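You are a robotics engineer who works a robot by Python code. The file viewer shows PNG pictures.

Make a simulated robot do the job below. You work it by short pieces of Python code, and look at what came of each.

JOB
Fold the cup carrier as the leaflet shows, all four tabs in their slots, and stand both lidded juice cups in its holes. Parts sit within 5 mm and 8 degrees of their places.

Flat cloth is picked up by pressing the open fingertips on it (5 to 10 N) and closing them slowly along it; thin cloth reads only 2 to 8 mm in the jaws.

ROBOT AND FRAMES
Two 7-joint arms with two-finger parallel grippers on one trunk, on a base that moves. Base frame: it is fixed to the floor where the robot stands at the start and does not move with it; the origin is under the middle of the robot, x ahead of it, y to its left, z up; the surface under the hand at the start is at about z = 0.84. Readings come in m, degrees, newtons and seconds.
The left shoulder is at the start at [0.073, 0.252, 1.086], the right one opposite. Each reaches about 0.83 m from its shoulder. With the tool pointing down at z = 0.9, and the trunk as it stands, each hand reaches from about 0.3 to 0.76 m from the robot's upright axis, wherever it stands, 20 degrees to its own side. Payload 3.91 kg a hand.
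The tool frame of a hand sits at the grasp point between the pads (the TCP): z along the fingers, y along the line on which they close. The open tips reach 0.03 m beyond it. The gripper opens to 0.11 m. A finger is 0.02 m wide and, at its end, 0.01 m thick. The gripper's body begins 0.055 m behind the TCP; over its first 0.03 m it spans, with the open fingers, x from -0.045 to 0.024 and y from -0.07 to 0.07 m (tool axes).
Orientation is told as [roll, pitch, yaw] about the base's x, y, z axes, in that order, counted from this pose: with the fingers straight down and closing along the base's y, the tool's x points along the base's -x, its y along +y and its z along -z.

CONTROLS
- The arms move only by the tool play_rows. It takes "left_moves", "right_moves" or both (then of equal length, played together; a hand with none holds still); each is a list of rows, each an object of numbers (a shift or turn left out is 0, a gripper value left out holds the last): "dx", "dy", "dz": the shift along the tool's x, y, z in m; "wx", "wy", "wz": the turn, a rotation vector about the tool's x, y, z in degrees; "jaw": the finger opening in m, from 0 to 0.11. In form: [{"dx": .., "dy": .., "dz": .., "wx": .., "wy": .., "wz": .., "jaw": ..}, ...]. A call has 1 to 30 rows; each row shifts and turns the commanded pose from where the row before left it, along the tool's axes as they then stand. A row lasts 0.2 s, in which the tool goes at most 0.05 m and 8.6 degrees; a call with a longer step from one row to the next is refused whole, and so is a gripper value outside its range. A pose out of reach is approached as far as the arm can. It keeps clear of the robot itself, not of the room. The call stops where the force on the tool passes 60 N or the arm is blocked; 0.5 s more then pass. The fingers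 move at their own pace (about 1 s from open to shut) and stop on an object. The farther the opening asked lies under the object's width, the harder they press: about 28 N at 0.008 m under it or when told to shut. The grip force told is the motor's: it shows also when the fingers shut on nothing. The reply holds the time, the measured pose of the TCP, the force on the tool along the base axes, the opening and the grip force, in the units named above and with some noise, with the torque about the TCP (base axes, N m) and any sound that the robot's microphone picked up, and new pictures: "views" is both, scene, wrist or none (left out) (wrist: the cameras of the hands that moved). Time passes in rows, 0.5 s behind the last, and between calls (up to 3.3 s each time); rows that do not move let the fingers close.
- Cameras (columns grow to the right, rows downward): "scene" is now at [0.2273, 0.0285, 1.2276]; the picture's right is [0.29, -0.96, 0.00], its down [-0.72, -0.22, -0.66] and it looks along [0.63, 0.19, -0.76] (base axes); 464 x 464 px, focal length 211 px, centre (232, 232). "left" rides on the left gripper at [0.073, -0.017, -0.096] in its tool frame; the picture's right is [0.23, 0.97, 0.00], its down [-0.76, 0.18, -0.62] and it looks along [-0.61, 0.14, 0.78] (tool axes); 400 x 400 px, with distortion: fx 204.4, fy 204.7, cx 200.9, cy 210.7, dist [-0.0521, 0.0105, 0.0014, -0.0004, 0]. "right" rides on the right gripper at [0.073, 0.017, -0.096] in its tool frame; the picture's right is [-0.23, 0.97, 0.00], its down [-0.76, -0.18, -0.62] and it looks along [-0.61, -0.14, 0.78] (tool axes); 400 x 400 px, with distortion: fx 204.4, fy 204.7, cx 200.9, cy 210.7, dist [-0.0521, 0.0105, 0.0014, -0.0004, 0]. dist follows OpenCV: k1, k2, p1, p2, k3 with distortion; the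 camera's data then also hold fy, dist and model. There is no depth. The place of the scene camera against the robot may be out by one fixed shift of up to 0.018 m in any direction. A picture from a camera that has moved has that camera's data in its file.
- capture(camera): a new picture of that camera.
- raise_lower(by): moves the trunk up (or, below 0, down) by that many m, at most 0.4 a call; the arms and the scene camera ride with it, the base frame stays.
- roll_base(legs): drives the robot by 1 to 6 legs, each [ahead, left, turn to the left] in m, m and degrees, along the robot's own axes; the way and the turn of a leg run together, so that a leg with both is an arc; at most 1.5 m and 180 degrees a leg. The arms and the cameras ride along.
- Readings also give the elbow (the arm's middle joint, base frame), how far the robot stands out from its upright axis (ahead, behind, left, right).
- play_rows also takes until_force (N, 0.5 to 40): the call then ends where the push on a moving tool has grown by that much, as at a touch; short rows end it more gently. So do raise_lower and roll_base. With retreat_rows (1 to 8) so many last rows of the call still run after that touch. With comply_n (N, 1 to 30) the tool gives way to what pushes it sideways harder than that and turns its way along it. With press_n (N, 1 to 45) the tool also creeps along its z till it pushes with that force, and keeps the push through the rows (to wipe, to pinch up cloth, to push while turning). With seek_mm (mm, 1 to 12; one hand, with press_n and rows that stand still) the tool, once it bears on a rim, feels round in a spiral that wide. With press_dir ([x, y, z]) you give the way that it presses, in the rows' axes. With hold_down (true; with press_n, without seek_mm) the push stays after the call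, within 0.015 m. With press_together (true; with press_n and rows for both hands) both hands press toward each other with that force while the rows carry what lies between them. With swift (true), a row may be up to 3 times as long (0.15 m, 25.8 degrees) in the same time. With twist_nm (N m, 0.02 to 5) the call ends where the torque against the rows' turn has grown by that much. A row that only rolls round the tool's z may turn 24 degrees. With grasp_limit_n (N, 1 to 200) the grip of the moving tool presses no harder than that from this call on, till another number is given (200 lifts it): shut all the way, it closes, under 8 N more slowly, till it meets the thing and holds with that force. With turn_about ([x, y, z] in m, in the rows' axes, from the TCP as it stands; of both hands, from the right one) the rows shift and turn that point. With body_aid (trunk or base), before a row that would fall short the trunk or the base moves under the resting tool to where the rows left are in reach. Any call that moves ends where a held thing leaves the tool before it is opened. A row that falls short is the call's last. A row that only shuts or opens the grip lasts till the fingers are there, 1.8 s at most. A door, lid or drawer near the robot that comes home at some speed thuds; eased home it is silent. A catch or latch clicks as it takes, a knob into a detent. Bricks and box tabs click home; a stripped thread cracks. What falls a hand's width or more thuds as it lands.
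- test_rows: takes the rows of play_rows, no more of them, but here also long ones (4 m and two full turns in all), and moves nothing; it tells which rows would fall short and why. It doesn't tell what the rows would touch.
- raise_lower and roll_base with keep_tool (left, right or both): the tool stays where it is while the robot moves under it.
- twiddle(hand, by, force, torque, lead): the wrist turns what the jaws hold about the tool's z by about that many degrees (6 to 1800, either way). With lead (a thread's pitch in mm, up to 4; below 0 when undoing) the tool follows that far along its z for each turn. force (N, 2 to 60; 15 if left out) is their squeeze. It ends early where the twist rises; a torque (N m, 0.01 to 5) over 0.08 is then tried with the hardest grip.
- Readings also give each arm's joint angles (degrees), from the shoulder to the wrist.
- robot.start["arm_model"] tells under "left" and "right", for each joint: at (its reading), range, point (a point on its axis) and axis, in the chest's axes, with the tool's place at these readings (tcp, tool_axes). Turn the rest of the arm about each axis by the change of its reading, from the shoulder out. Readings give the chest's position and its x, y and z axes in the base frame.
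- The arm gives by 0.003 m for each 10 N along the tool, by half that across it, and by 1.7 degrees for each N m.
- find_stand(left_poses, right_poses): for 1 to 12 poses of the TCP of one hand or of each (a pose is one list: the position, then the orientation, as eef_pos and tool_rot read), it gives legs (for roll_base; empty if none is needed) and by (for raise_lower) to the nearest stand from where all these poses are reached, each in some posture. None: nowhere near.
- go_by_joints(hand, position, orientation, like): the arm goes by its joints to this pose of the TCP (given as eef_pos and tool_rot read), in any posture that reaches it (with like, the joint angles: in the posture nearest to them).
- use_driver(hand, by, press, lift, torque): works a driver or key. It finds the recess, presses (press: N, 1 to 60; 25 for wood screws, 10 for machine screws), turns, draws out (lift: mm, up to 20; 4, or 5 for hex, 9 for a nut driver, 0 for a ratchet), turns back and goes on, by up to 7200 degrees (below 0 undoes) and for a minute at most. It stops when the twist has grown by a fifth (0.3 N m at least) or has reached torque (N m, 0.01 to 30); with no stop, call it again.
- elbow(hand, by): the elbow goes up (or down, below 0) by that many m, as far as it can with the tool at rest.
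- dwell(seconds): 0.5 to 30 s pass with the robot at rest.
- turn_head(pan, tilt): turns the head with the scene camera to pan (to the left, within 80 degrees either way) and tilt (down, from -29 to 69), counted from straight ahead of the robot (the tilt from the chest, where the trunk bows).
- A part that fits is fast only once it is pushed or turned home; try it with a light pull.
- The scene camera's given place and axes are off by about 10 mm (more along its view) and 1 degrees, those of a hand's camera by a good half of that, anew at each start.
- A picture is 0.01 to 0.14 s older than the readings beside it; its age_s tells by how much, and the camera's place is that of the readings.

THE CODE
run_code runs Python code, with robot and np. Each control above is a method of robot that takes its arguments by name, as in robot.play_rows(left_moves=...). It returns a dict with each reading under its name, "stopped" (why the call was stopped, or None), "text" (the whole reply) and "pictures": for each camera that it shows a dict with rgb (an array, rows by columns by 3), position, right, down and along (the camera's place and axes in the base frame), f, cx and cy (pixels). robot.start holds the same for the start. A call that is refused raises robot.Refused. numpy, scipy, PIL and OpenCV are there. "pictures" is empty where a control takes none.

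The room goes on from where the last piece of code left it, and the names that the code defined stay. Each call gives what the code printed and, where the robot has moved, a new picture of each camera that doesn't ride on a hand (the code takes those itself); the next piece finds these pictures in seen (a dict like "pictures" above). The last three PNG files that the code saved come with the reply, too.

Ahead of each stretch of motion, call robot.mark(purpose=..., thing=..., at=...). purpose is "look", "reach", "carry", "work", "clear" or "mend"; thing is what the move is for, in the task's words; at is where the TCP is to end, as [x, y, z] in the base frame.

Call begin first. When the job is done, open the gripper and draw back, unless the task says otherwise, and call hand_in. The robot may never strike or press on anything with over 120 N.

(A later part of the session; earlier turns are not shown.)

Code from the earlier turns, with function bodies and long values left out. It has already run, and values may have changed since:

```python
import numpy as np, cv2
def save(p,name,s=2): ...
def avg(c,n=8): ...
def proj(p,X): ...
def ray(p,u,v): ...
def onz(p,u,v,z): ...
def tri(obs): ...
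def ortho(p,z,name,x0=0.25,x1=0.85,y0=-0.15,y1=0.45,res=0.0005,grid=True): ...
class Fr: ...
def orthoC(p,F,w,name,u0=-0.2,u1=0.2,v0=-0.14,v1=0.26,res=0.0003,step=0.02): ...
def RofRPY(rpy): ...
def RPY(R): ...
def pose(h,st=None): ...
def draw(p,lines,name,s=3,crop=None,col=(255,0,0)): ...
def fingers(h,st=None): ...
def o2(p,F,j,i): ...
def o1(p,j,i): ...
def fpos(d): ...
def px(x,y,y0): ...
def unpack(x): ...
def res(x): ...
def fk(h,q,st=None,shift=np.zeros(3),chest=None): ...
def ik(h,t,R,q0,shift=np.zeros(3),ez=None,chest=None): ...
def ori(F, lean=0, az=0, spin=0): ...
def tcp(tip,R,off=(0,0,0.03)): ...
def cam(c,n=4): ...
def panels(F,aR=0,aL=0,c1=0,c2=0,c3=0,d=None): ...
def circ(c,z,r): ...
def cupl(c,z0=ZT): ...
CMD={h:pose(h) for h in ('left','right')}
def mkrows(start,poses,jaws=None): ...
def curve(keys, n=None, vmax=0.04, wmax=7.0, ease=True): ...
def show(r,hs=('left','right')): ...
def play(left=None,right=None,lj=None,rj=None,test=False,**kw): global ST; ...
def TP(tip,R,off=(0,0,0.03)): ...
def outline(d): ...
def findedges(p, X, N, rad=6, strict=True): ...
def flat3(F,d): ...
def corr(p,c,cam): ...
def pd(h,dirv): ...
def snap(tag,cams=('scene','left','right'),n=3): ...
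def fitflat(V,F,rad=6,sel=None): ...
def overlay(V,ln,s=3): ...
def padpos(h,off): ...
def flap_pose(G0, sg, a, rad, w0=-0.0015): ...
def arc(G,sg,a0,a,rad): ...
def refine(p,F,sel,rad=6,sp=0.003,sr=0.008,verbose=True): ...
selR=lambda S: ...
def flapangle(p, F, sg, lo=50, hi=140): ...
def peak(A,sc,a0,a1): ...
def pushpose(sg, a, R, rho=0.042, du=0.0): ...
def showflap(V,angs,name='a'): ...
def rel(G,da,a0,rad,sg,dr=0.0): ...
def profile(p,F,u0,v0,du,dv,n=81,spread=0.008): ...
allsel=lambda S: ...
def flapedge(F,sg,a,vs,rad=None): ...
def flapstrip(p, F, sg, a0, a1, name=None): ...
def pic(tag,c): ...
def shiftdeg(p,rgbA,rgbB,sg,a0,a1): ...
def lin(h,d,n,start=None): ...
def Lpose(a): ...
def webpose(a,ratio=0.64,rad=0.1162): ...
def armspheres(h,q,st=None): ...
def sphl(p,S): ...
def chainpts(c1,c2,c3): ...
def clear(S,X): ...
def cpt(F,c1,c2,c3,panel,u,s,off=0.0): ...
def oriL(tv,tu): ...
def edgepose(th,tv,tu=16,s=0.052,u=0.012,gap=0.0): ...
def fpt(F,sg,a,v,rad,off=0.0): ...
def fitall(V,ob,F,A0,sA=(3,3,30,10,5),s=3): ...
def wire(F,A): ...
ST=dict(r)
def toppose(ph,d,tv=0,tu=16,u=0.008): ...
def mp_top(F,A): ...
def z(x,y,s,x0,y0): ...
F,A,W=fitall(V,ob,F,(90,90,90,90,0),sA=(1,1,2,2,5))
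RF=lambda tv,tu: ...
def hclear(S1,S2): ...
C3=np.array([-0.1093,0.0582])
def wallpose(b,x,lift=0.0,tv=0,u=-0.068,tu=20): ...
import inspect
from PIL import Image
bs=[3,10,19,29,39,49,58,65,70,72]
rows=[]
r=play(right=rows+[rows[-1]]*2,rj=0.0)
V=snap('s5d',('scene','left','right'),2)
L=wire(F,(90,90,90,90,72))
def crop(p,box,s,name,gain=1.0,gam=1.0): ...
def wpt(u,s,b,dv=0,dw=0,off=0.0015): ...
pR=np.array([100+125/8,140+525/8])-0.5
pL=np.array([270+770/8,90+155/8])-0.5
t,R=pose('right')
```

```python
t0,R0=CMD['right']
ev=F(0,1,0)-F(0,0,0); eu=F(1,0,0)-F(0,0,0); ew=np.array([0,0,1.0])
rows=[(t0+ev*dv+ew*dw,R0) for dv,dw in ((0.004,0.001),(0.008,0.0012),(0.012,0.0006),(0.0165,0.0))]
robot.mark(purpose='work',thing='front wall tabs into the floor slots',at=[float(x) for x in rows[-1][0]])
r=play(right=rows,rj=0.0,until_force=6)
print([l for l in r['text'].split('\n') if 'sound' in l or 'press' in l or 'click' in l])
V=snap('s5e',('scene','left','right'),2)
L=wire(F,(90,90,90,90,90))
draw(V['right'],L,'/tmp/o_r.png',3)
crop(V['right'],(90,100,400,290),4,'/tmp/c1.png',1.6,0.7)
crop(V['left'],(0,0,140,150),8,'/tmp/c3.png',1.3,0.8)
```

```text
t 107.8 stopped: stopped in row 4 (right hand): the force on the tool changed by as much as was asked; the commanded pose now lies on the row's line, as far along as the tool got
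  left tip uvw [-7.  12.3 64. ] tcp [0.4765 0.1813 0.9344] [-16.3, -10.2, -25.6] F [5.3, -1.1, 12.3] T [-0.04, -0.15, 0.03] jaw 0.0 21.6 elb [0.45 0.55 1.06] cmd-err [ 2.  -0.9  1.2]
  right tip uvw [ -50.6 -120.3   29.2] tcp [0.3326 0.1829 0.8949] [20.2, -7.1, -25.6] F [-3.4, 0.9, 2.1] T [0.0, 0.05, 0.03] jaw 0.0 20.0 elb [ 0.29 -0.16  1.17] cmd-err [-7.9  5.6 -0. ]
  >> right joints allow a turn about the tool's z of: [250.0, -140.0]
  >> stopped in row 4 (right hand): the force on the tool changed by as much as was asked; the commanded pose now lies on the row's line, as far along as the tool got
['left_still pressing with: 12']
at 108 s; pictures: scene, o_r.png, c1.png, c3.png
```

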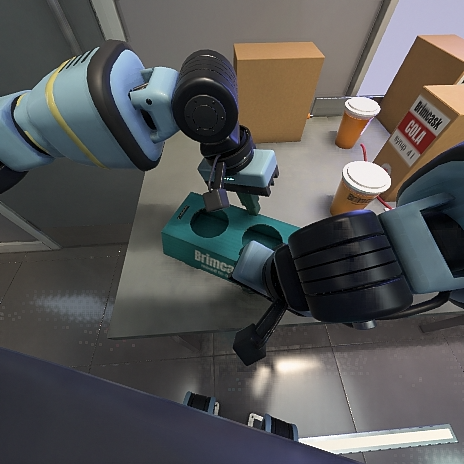

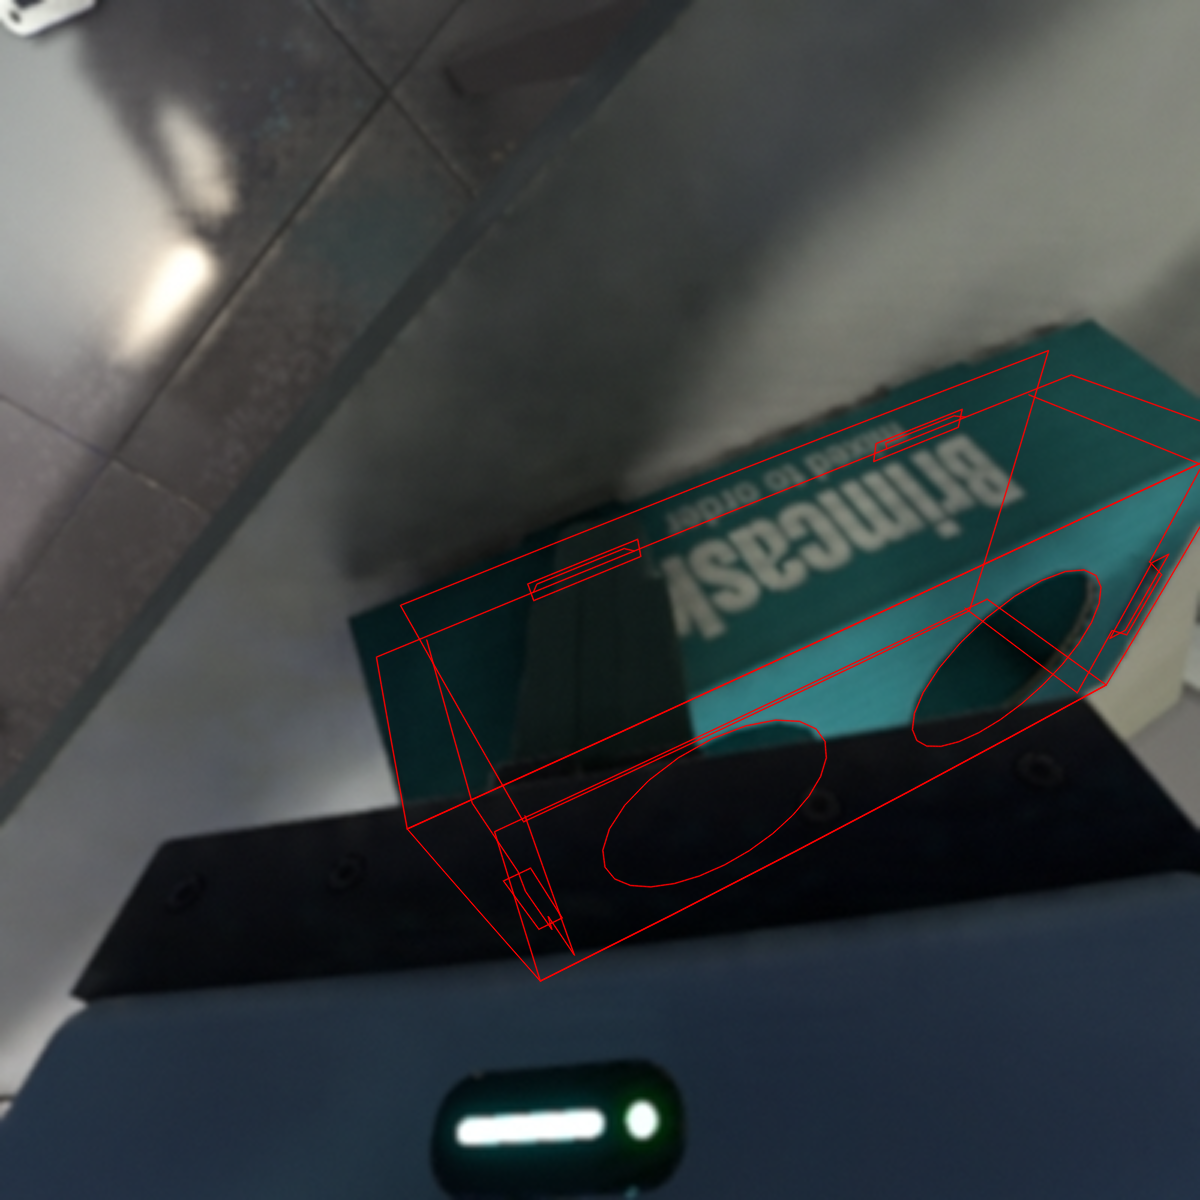

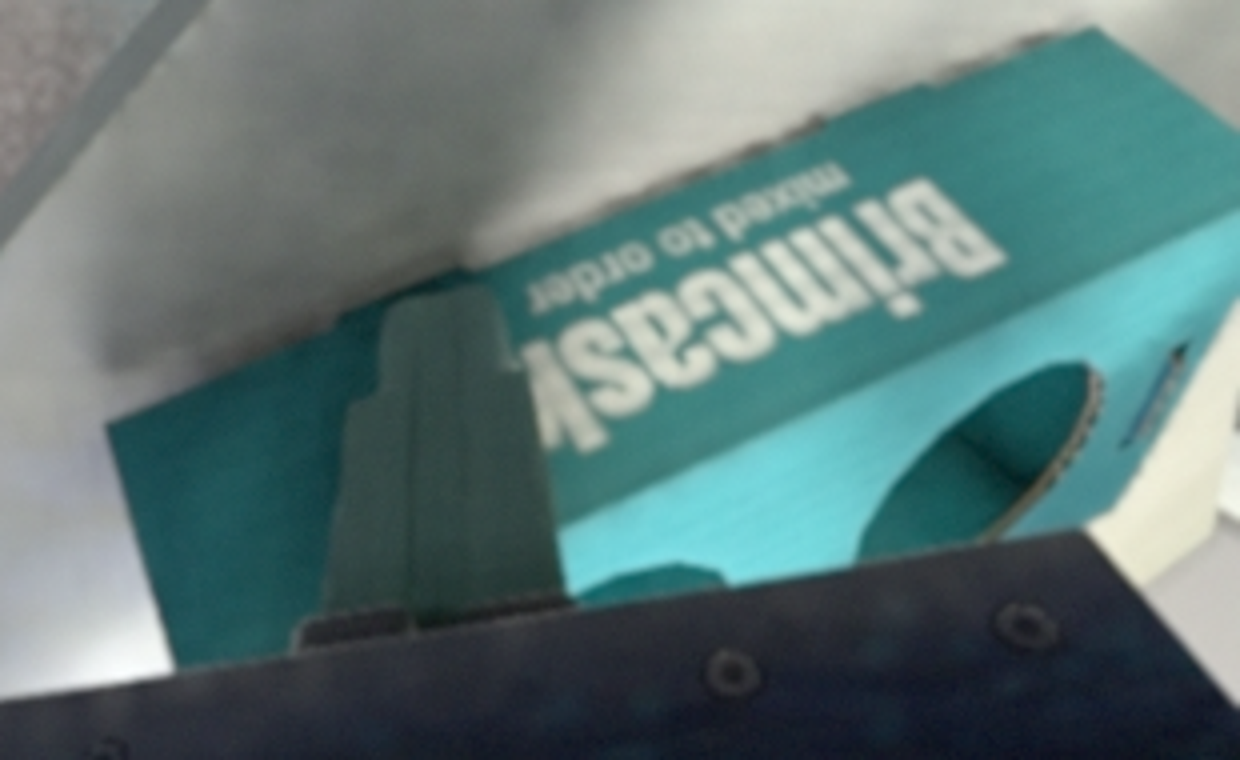

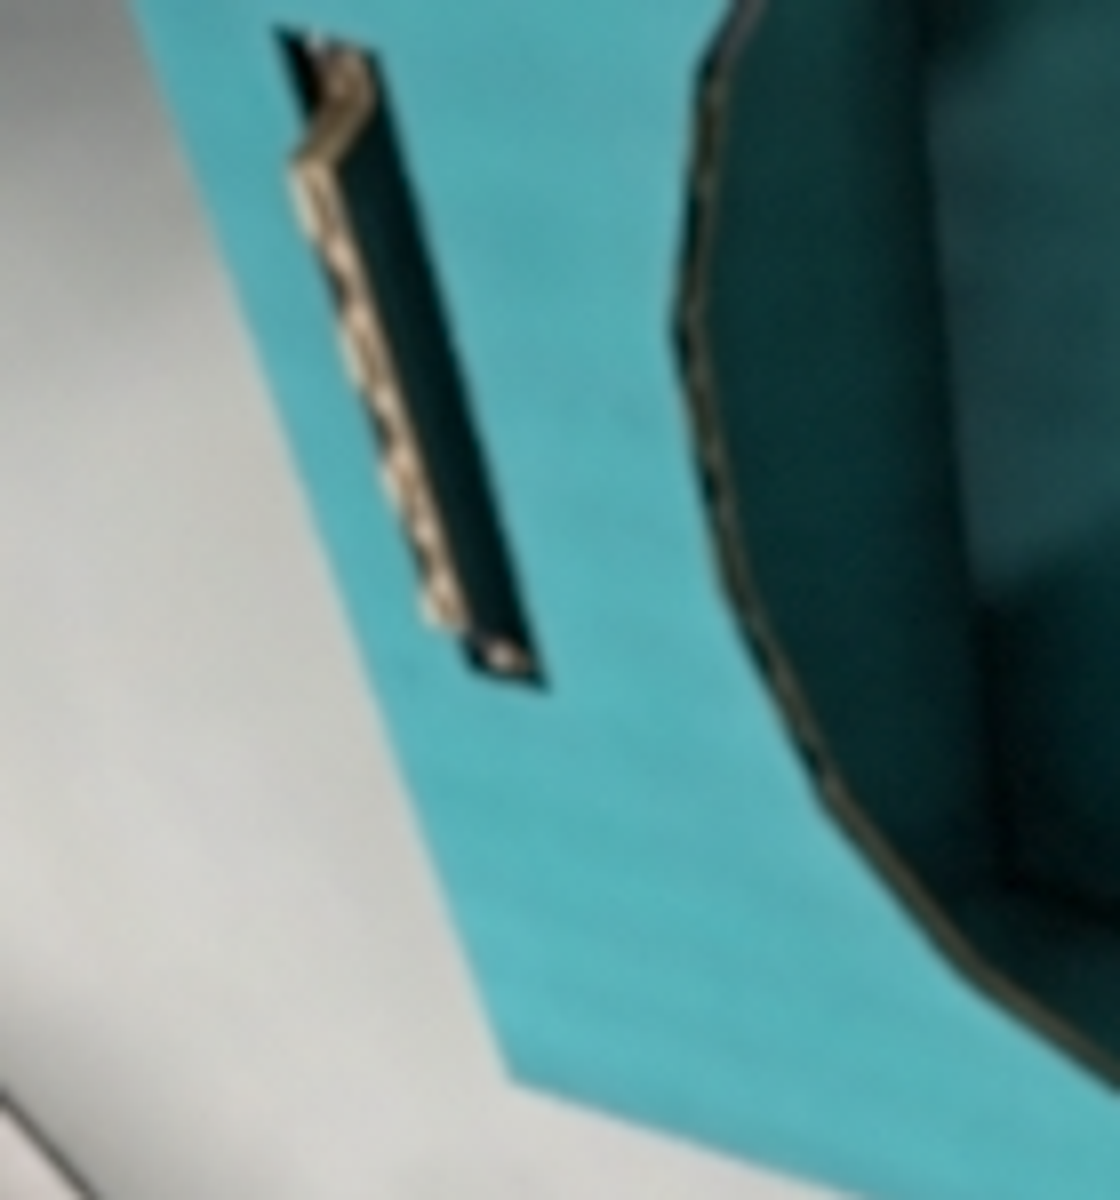

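```python
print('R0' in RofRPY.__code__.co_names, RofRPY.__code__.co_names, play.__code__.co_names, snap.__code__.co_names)
R0=np.diag([-1.0,1.0,-1.0])
for h in ('left','right'):
    t,R=pose(h); print(h,(F.inv(t+R@np.array([0,0,0.03]))*1000).round(1),RPY(R),'CMD',CMD[h][0].round(4),RPY(CMD[h][1]))
import types
used=set()
for k,v in list(globals().items()):
    if isinstance(v,types.FunctionType) and v.__globals__ is globals():
        def names(c):
            s=set(c.co_names)
            for x in c.co_consts:
                if isinstance(x,types.CodeType): s|=names(x)
            return s
        used|={n for n in names(v.__code__) if n in globals() and not callable(globals()[n]) and not isinstance(globals()[n],types.ModuleType)}
print(sorted(used))
print(r['text'])
```

```text
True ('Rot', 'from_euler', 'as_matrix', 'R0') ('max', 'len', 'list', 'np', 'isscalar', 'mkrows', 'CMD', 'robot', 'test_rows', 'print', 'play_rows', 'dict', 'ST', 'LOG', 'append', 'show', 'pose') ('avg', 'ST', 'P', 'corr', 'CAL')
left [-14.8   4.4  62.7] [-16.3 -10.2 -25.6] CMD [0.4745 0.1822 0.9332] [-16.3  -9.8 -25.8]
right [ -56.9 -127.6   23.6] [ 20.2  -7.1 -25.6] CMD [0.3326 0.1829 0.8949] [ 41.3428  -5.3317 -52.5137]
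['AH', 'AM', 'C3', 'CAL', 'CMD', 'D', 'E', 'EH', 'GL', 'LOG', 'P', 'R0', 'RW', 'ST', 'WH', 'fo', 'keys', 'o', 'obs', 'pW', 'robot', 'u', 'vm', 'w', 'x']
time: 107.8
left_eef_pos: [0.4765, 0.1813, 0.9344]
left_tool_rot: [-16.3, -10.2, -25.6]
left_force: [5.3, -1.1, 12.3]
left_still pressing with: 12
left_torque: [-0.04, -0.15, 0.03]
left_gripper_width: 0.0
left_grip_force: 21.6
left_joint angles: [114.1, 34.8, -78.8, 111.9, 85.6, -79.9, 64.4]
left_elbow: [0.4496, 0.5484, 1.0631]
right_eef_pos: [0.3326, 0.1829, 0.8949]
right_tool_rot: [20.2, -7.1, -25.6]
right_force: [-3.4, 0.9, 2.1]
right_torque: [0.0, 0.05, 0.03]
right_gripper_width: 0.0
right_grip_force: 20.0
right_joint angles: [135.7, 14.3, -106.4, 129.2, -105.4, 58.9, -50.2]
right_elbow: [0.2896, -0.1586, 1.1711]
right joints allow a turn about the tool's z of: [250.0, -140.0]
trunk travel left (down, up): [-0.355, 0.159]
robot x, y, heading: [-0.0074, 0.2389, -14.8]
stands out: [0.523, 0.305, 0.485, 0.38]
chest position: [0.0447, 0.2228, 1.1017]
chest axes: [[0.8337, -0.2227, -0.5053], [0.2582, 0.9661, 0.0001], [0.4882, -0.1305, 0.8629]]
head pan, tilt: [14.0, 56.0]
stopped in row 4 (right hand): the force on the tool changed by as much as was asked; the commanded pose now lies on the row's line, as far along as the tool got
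at 108 s; pictures: none, as the robot has not moved
```

```python
CMD['right']=pose('right')
V=snap('s5f',('scene','left','right'),3)
Lw=wire(F,(90,90,90,90,75))
draw(V['right'],Lw,'/tmp/o_r.png',3)
draw(V['left'],Lw,'/tmp/o_l.png',3)
draw(V['scene'],Lw,'/tmp/o_s.png',7,crop=(145,175,315,305))
for h in ('left','right'):
    t,R=pose(h); print(h,(F.inv(t+R@np.array([0,0,0.03]))*1000).round(1),RPY(R), ST.get(h+'_force'))
```

```text
left [-14.8   4.4  62.7] [-16.3 -10.2 -25.6] [5.3, -1.1, 12.3]
right [ -56.9 -127.6   23.6] [ 20.2  -7.1 -25.6] [-3.4, 0.9, 2.1]
at 108 s; pictures: o_r.png, o_l.png, o_s.png
```

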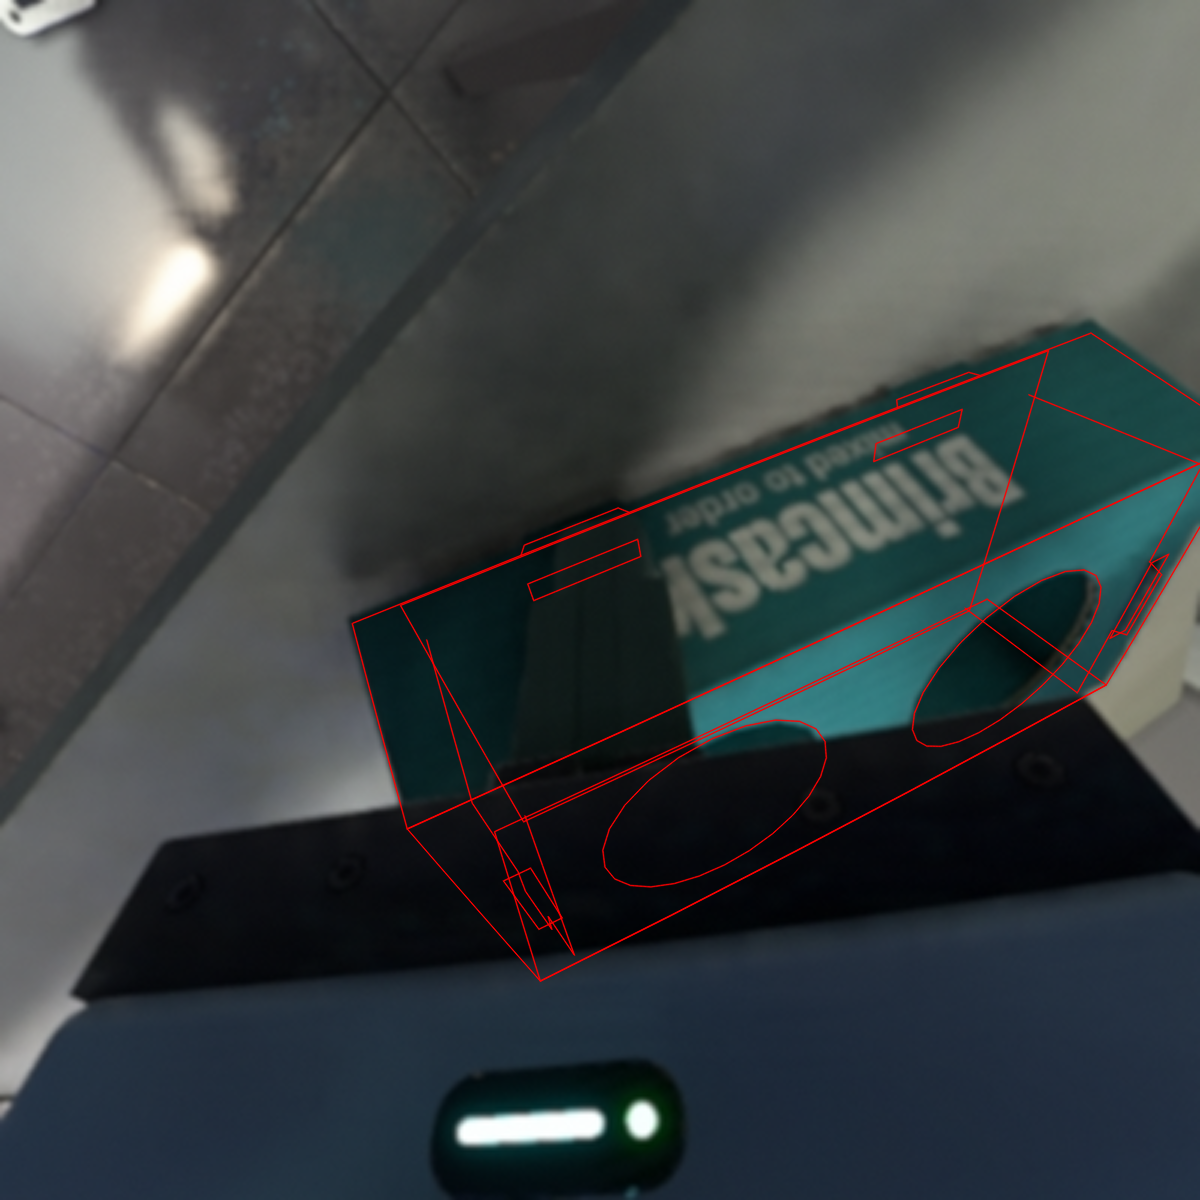

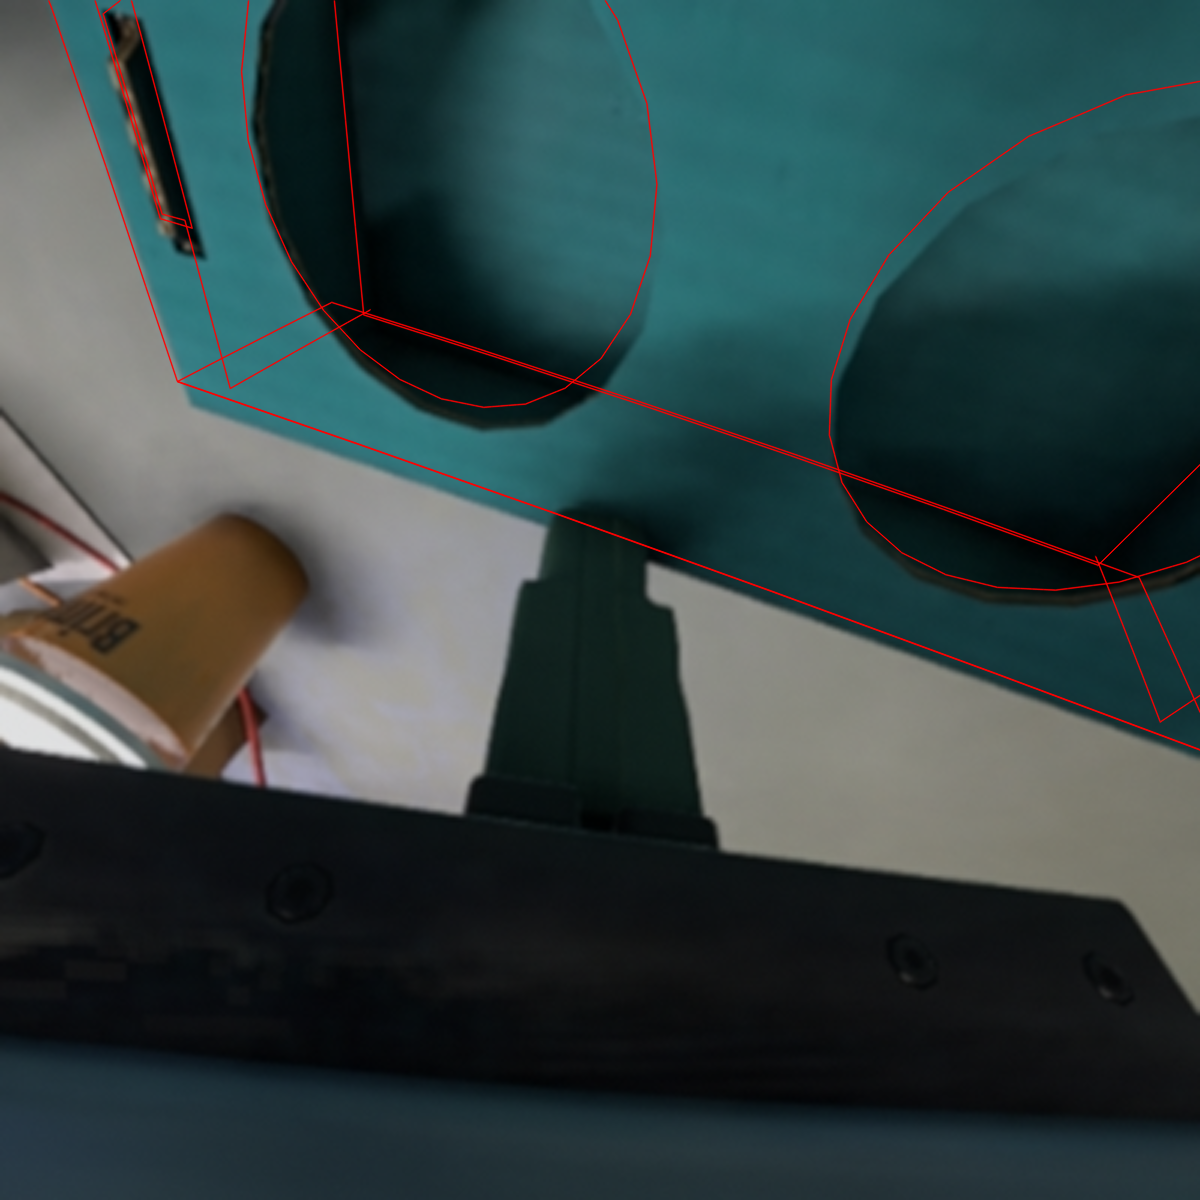

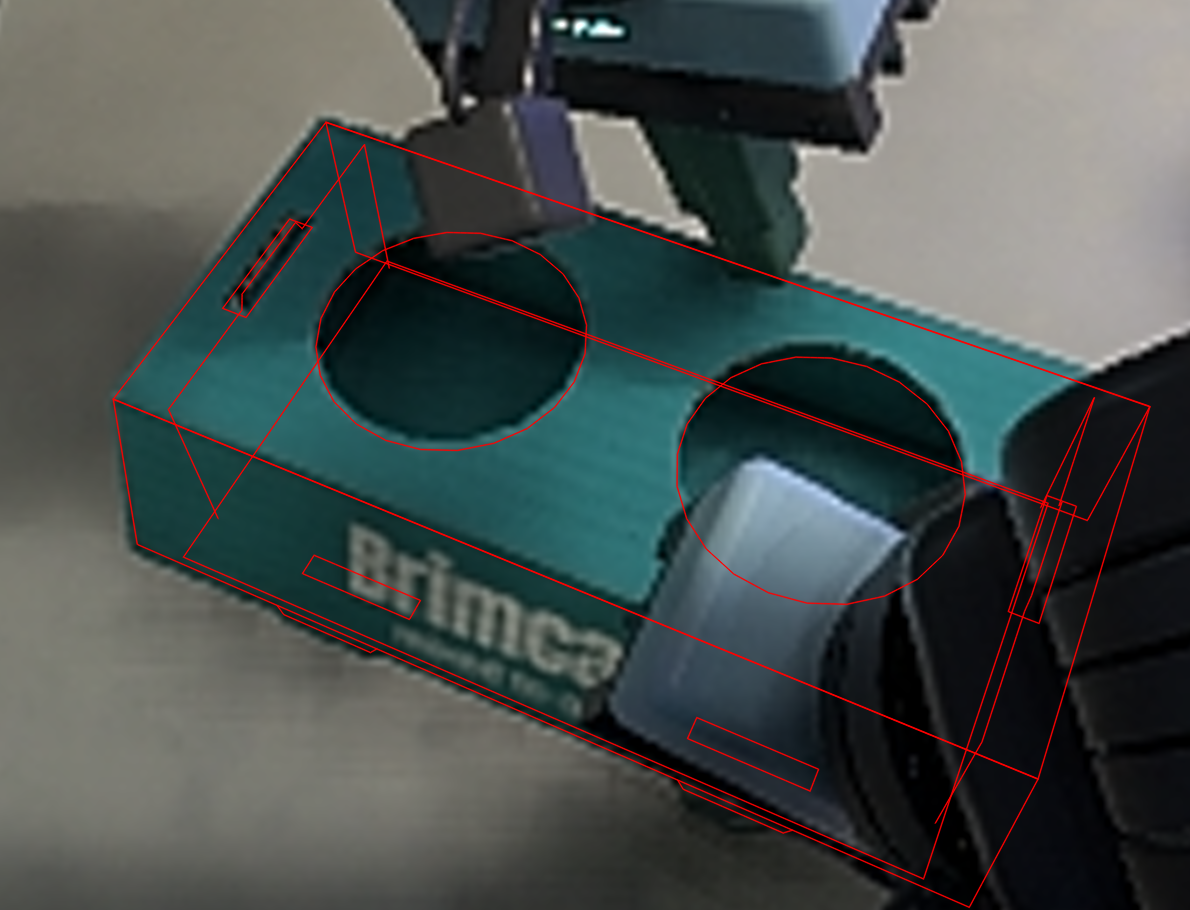

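```python
Vb=V
ta,Ra=pose('right'); CMD['right']=(ta,Ra)
rows=[(ta+ev*a_+ew*b_,Ra) for a_,b_ in ((0.0015,0.002),(0.003,0.0045),(0.003,0.0045),(0.003,0.0045))]
robot.mark(purpose='work',thing='front wall tabs over the floor rim',at=[float(c) for c in rows[-1][0]])
r=play(right=rows,rj=0.0)
V=snap('s5g',('scene','left','right'),3)
def side(ps,box,s,name,gain=1.4,gam=0.8):
    ims=[]
    for p in ps:
        a=np.asarray(p['rgb']).astype(float); a=255*np.clip(a*gain/255,0,1)**gam
        im=Image.fromarray(a.astype(np.uint8)).crop(box); ims.append(im.resize((im.width*s,im.height*s),Image.BICUBIC))
    out=Image.new('RGB',(sum(i.width for i in ims),ims[0].height))
    x0=0
    for i in ims: out.paste(i,(x0,0)); x0+=i.width
    out.save(name)
side([Vb['left'],V['left']],(10,0,100,150),7,'/tmp/c3.png')
side([Vb['right'],V['right']],(260,90,400,250),5,'/tmp/c1.png')
side([Vb['right'],V['right']],(100,140,260,280),5,'/tmp/c2.png',1.8,0.7)
```

```text
t 108.6 stopped: None
  left tip uvw [-14.9   4.2  62.8] tcp [0.4763 0.1813 0.9344] [-16.4, -10.2, -25.6] F [6.1, -0.7, 12.2] T [0.0, -0.15, 0.01] jaw 0.0 22.2 elb [0.45 0.55 1.06] cmd-err [ 1.8 -0.9  1.2]
  right tip uvw [ -56.2 -125.2   29.7] tcp [0.3351 0.1827 0.901 ] [19.9, -7.3, -25.4] F [-4.9, 1.6, -0.5] T [0.01, 0.12, 0.02] jaw 0.0 20.1 elb [ 0.29 -0.16  1.17] cmd-err [-0.2  1.1  1.6]
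  >> right joints allow a turn about the tool's z of: [250.0, -130.0]
at 109 s; pictures: scene, c3.png, c1.png, c2.png
```

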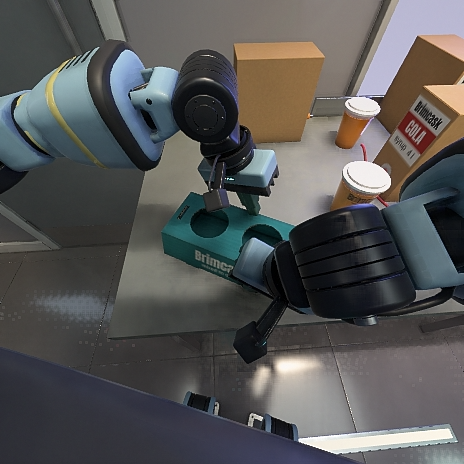

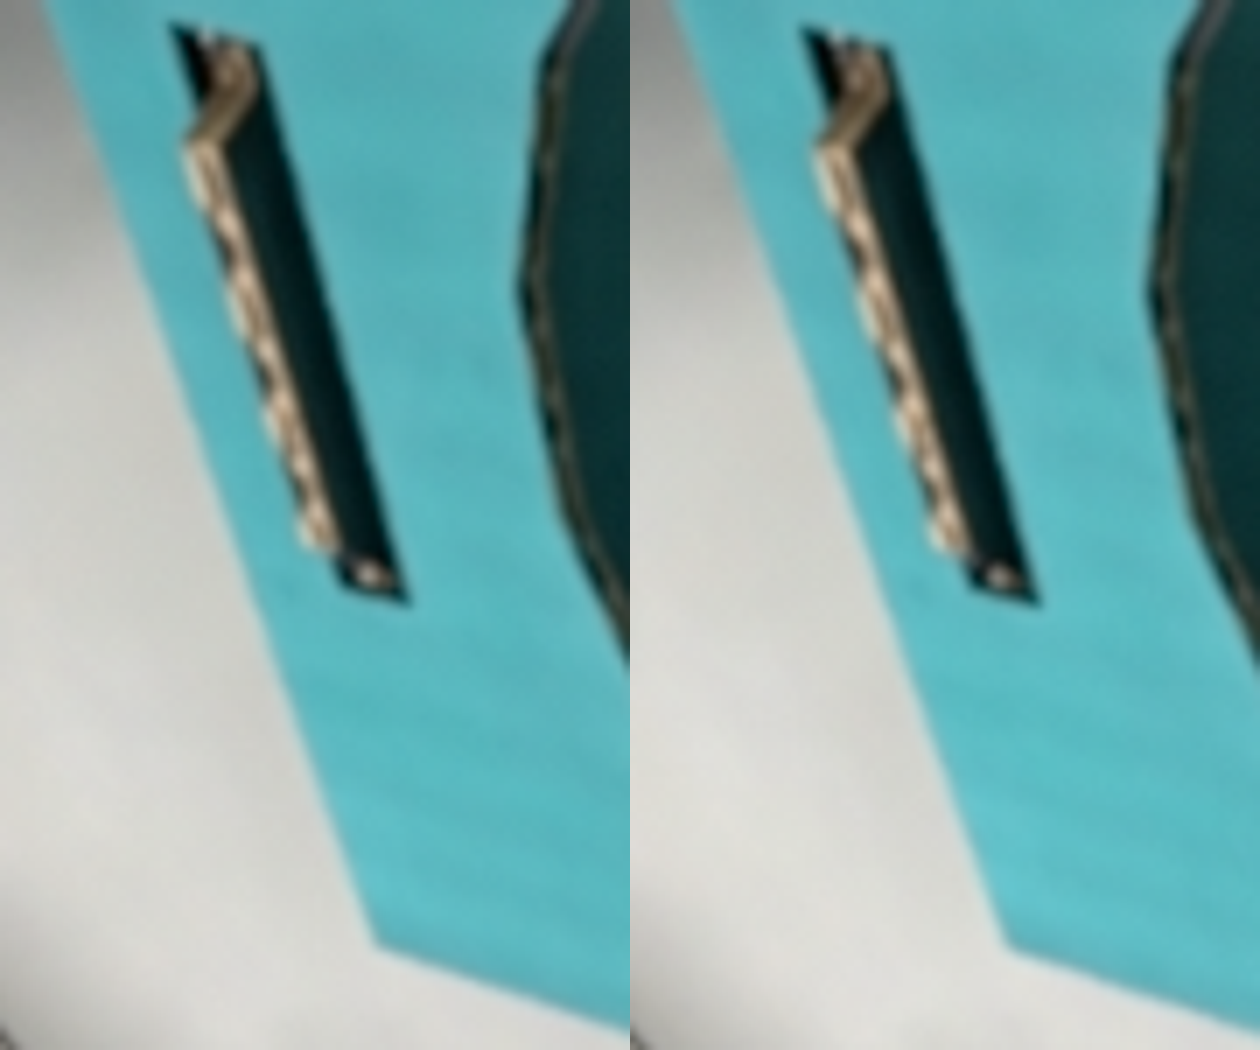

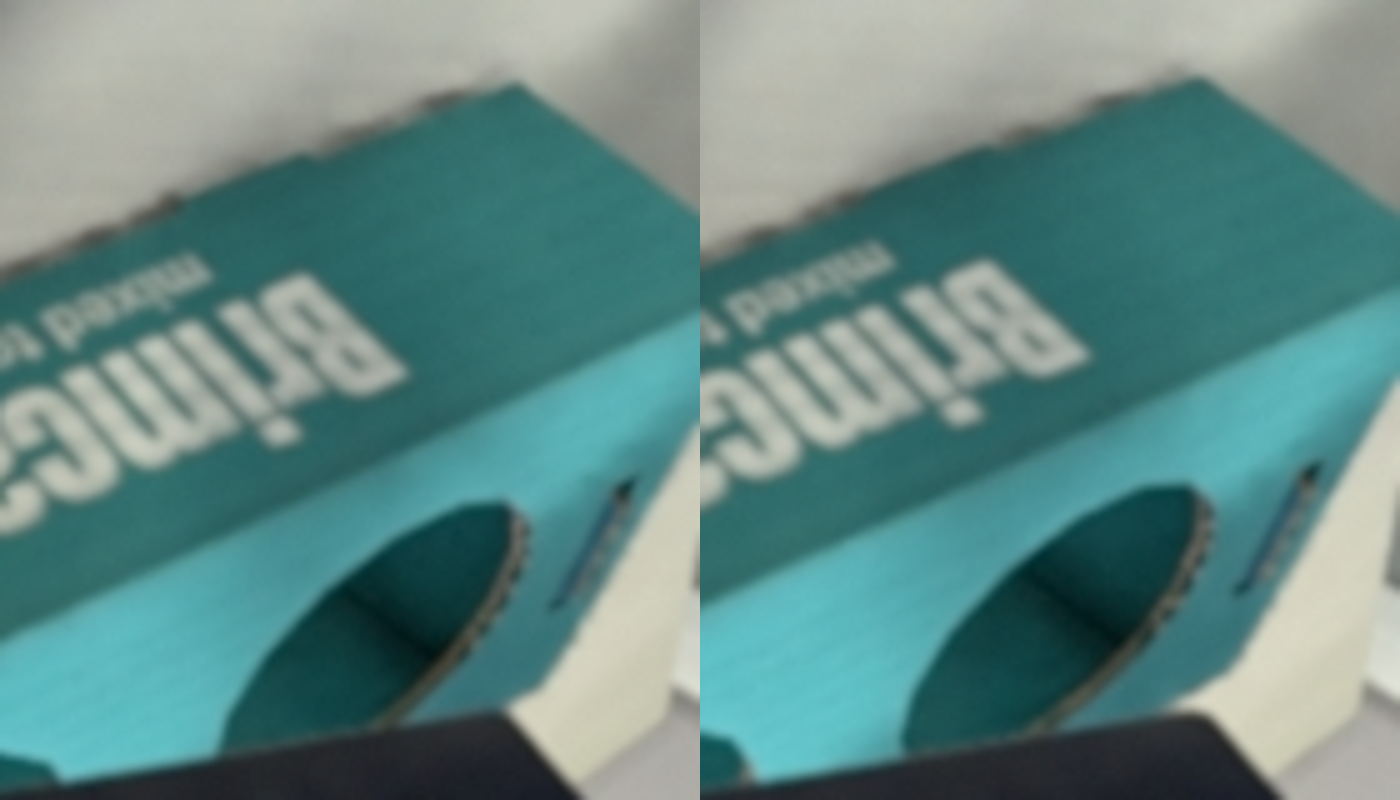

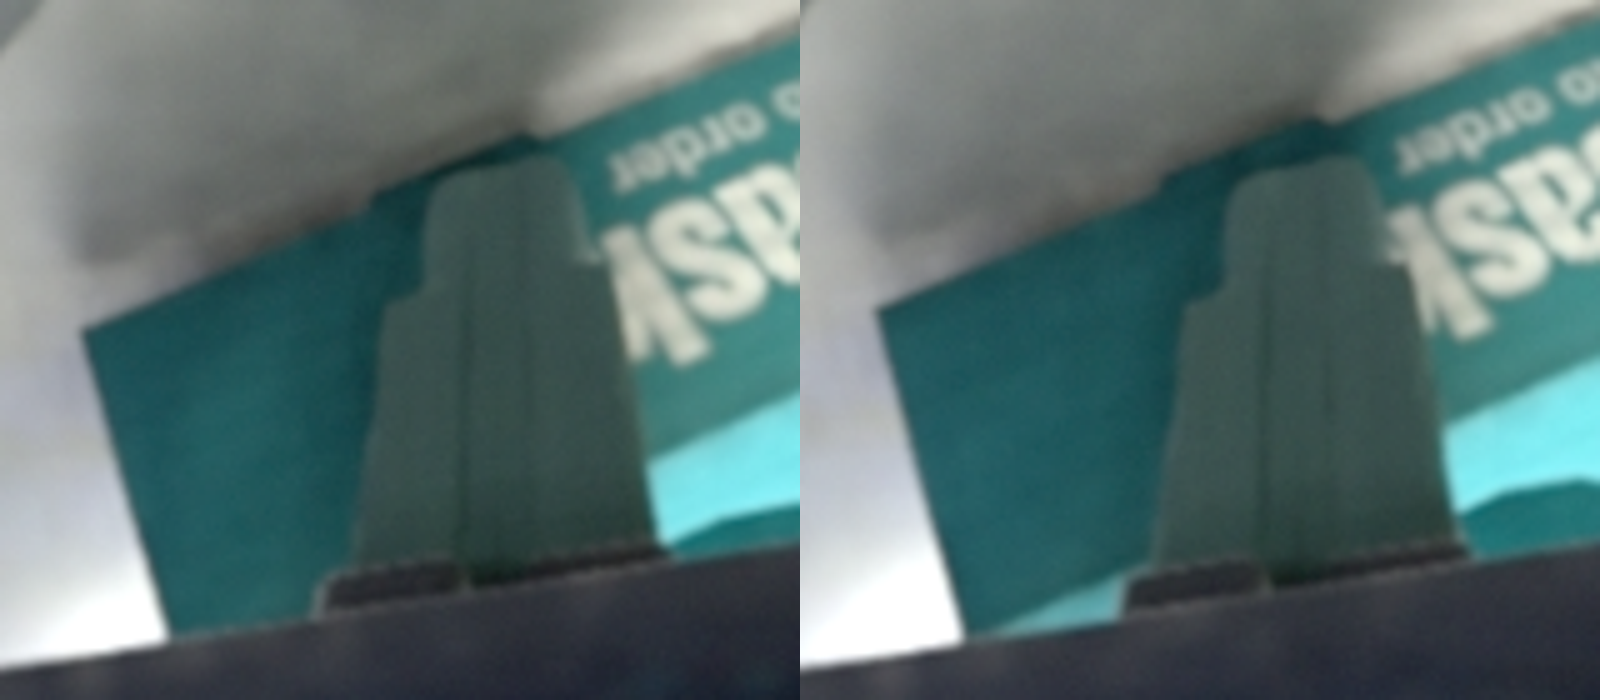

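```python
Vb=V
ta,Ra=CMD['right']
rows=[(ta+ev*a_+ew*b_,Ra) for a_,b_ in ((0.002,0.0045),(0.005,0.009),(0.0095,0.0135))]
robot.mark(purpose='work',thing='front wall tabs over the floor rim',at=[float(c) for c in rows[-1][0]])
r=play(right=rows,rj=0.0,until_force=10)
print([l for l in r['text'].split('\n') if 'sound' in l or 'click' in l or 'heard' in l])
V=snap('s5h',('scene','left','right'),3)
side([Vb['left'],V['left']],(10,0,100,150),7,'/tmp/c3.png')
side([Vb['right'],V['right']],(260,90,400,250),5,'/tmp/c1.png')
side([Vb['right'],V['right']],(100,140,260,280),5,'/tmp/c2.png',1.8,0.7)
```

```text
t 109.7 stopped: None
  left tip uvw [-14.8   5.2  62.9] tcp [0.4771 0.1811 0.9345] [-16.4, -10.6, -25.6] F [8.1, -3.0, 11.5] T [-0.12, -0.23, 0.03] jaw 0.0 22.0 elb [0.45 0.55 1.06] cmd-err [ 2.6 -1.1  1.3]
  right tip uvw [ -57.1 -119.2   41.9] tcp [0.3403 0.1792 0.9132] [19.9, -7.1, -25.1] F [-8.9, 2.9, 0.1] T [0.13, 0.27, 0.07] jaw 0.0 20.0 elb [ 0.28 -0.17  1.18] cmd-err [-3.6  1.7  0.3]
  >> right joints allow a turn about the tool's z of: [250.0, -120.0]
[]
at 110 s; pictures: scene, c3.png, c1.png, c2.png
```

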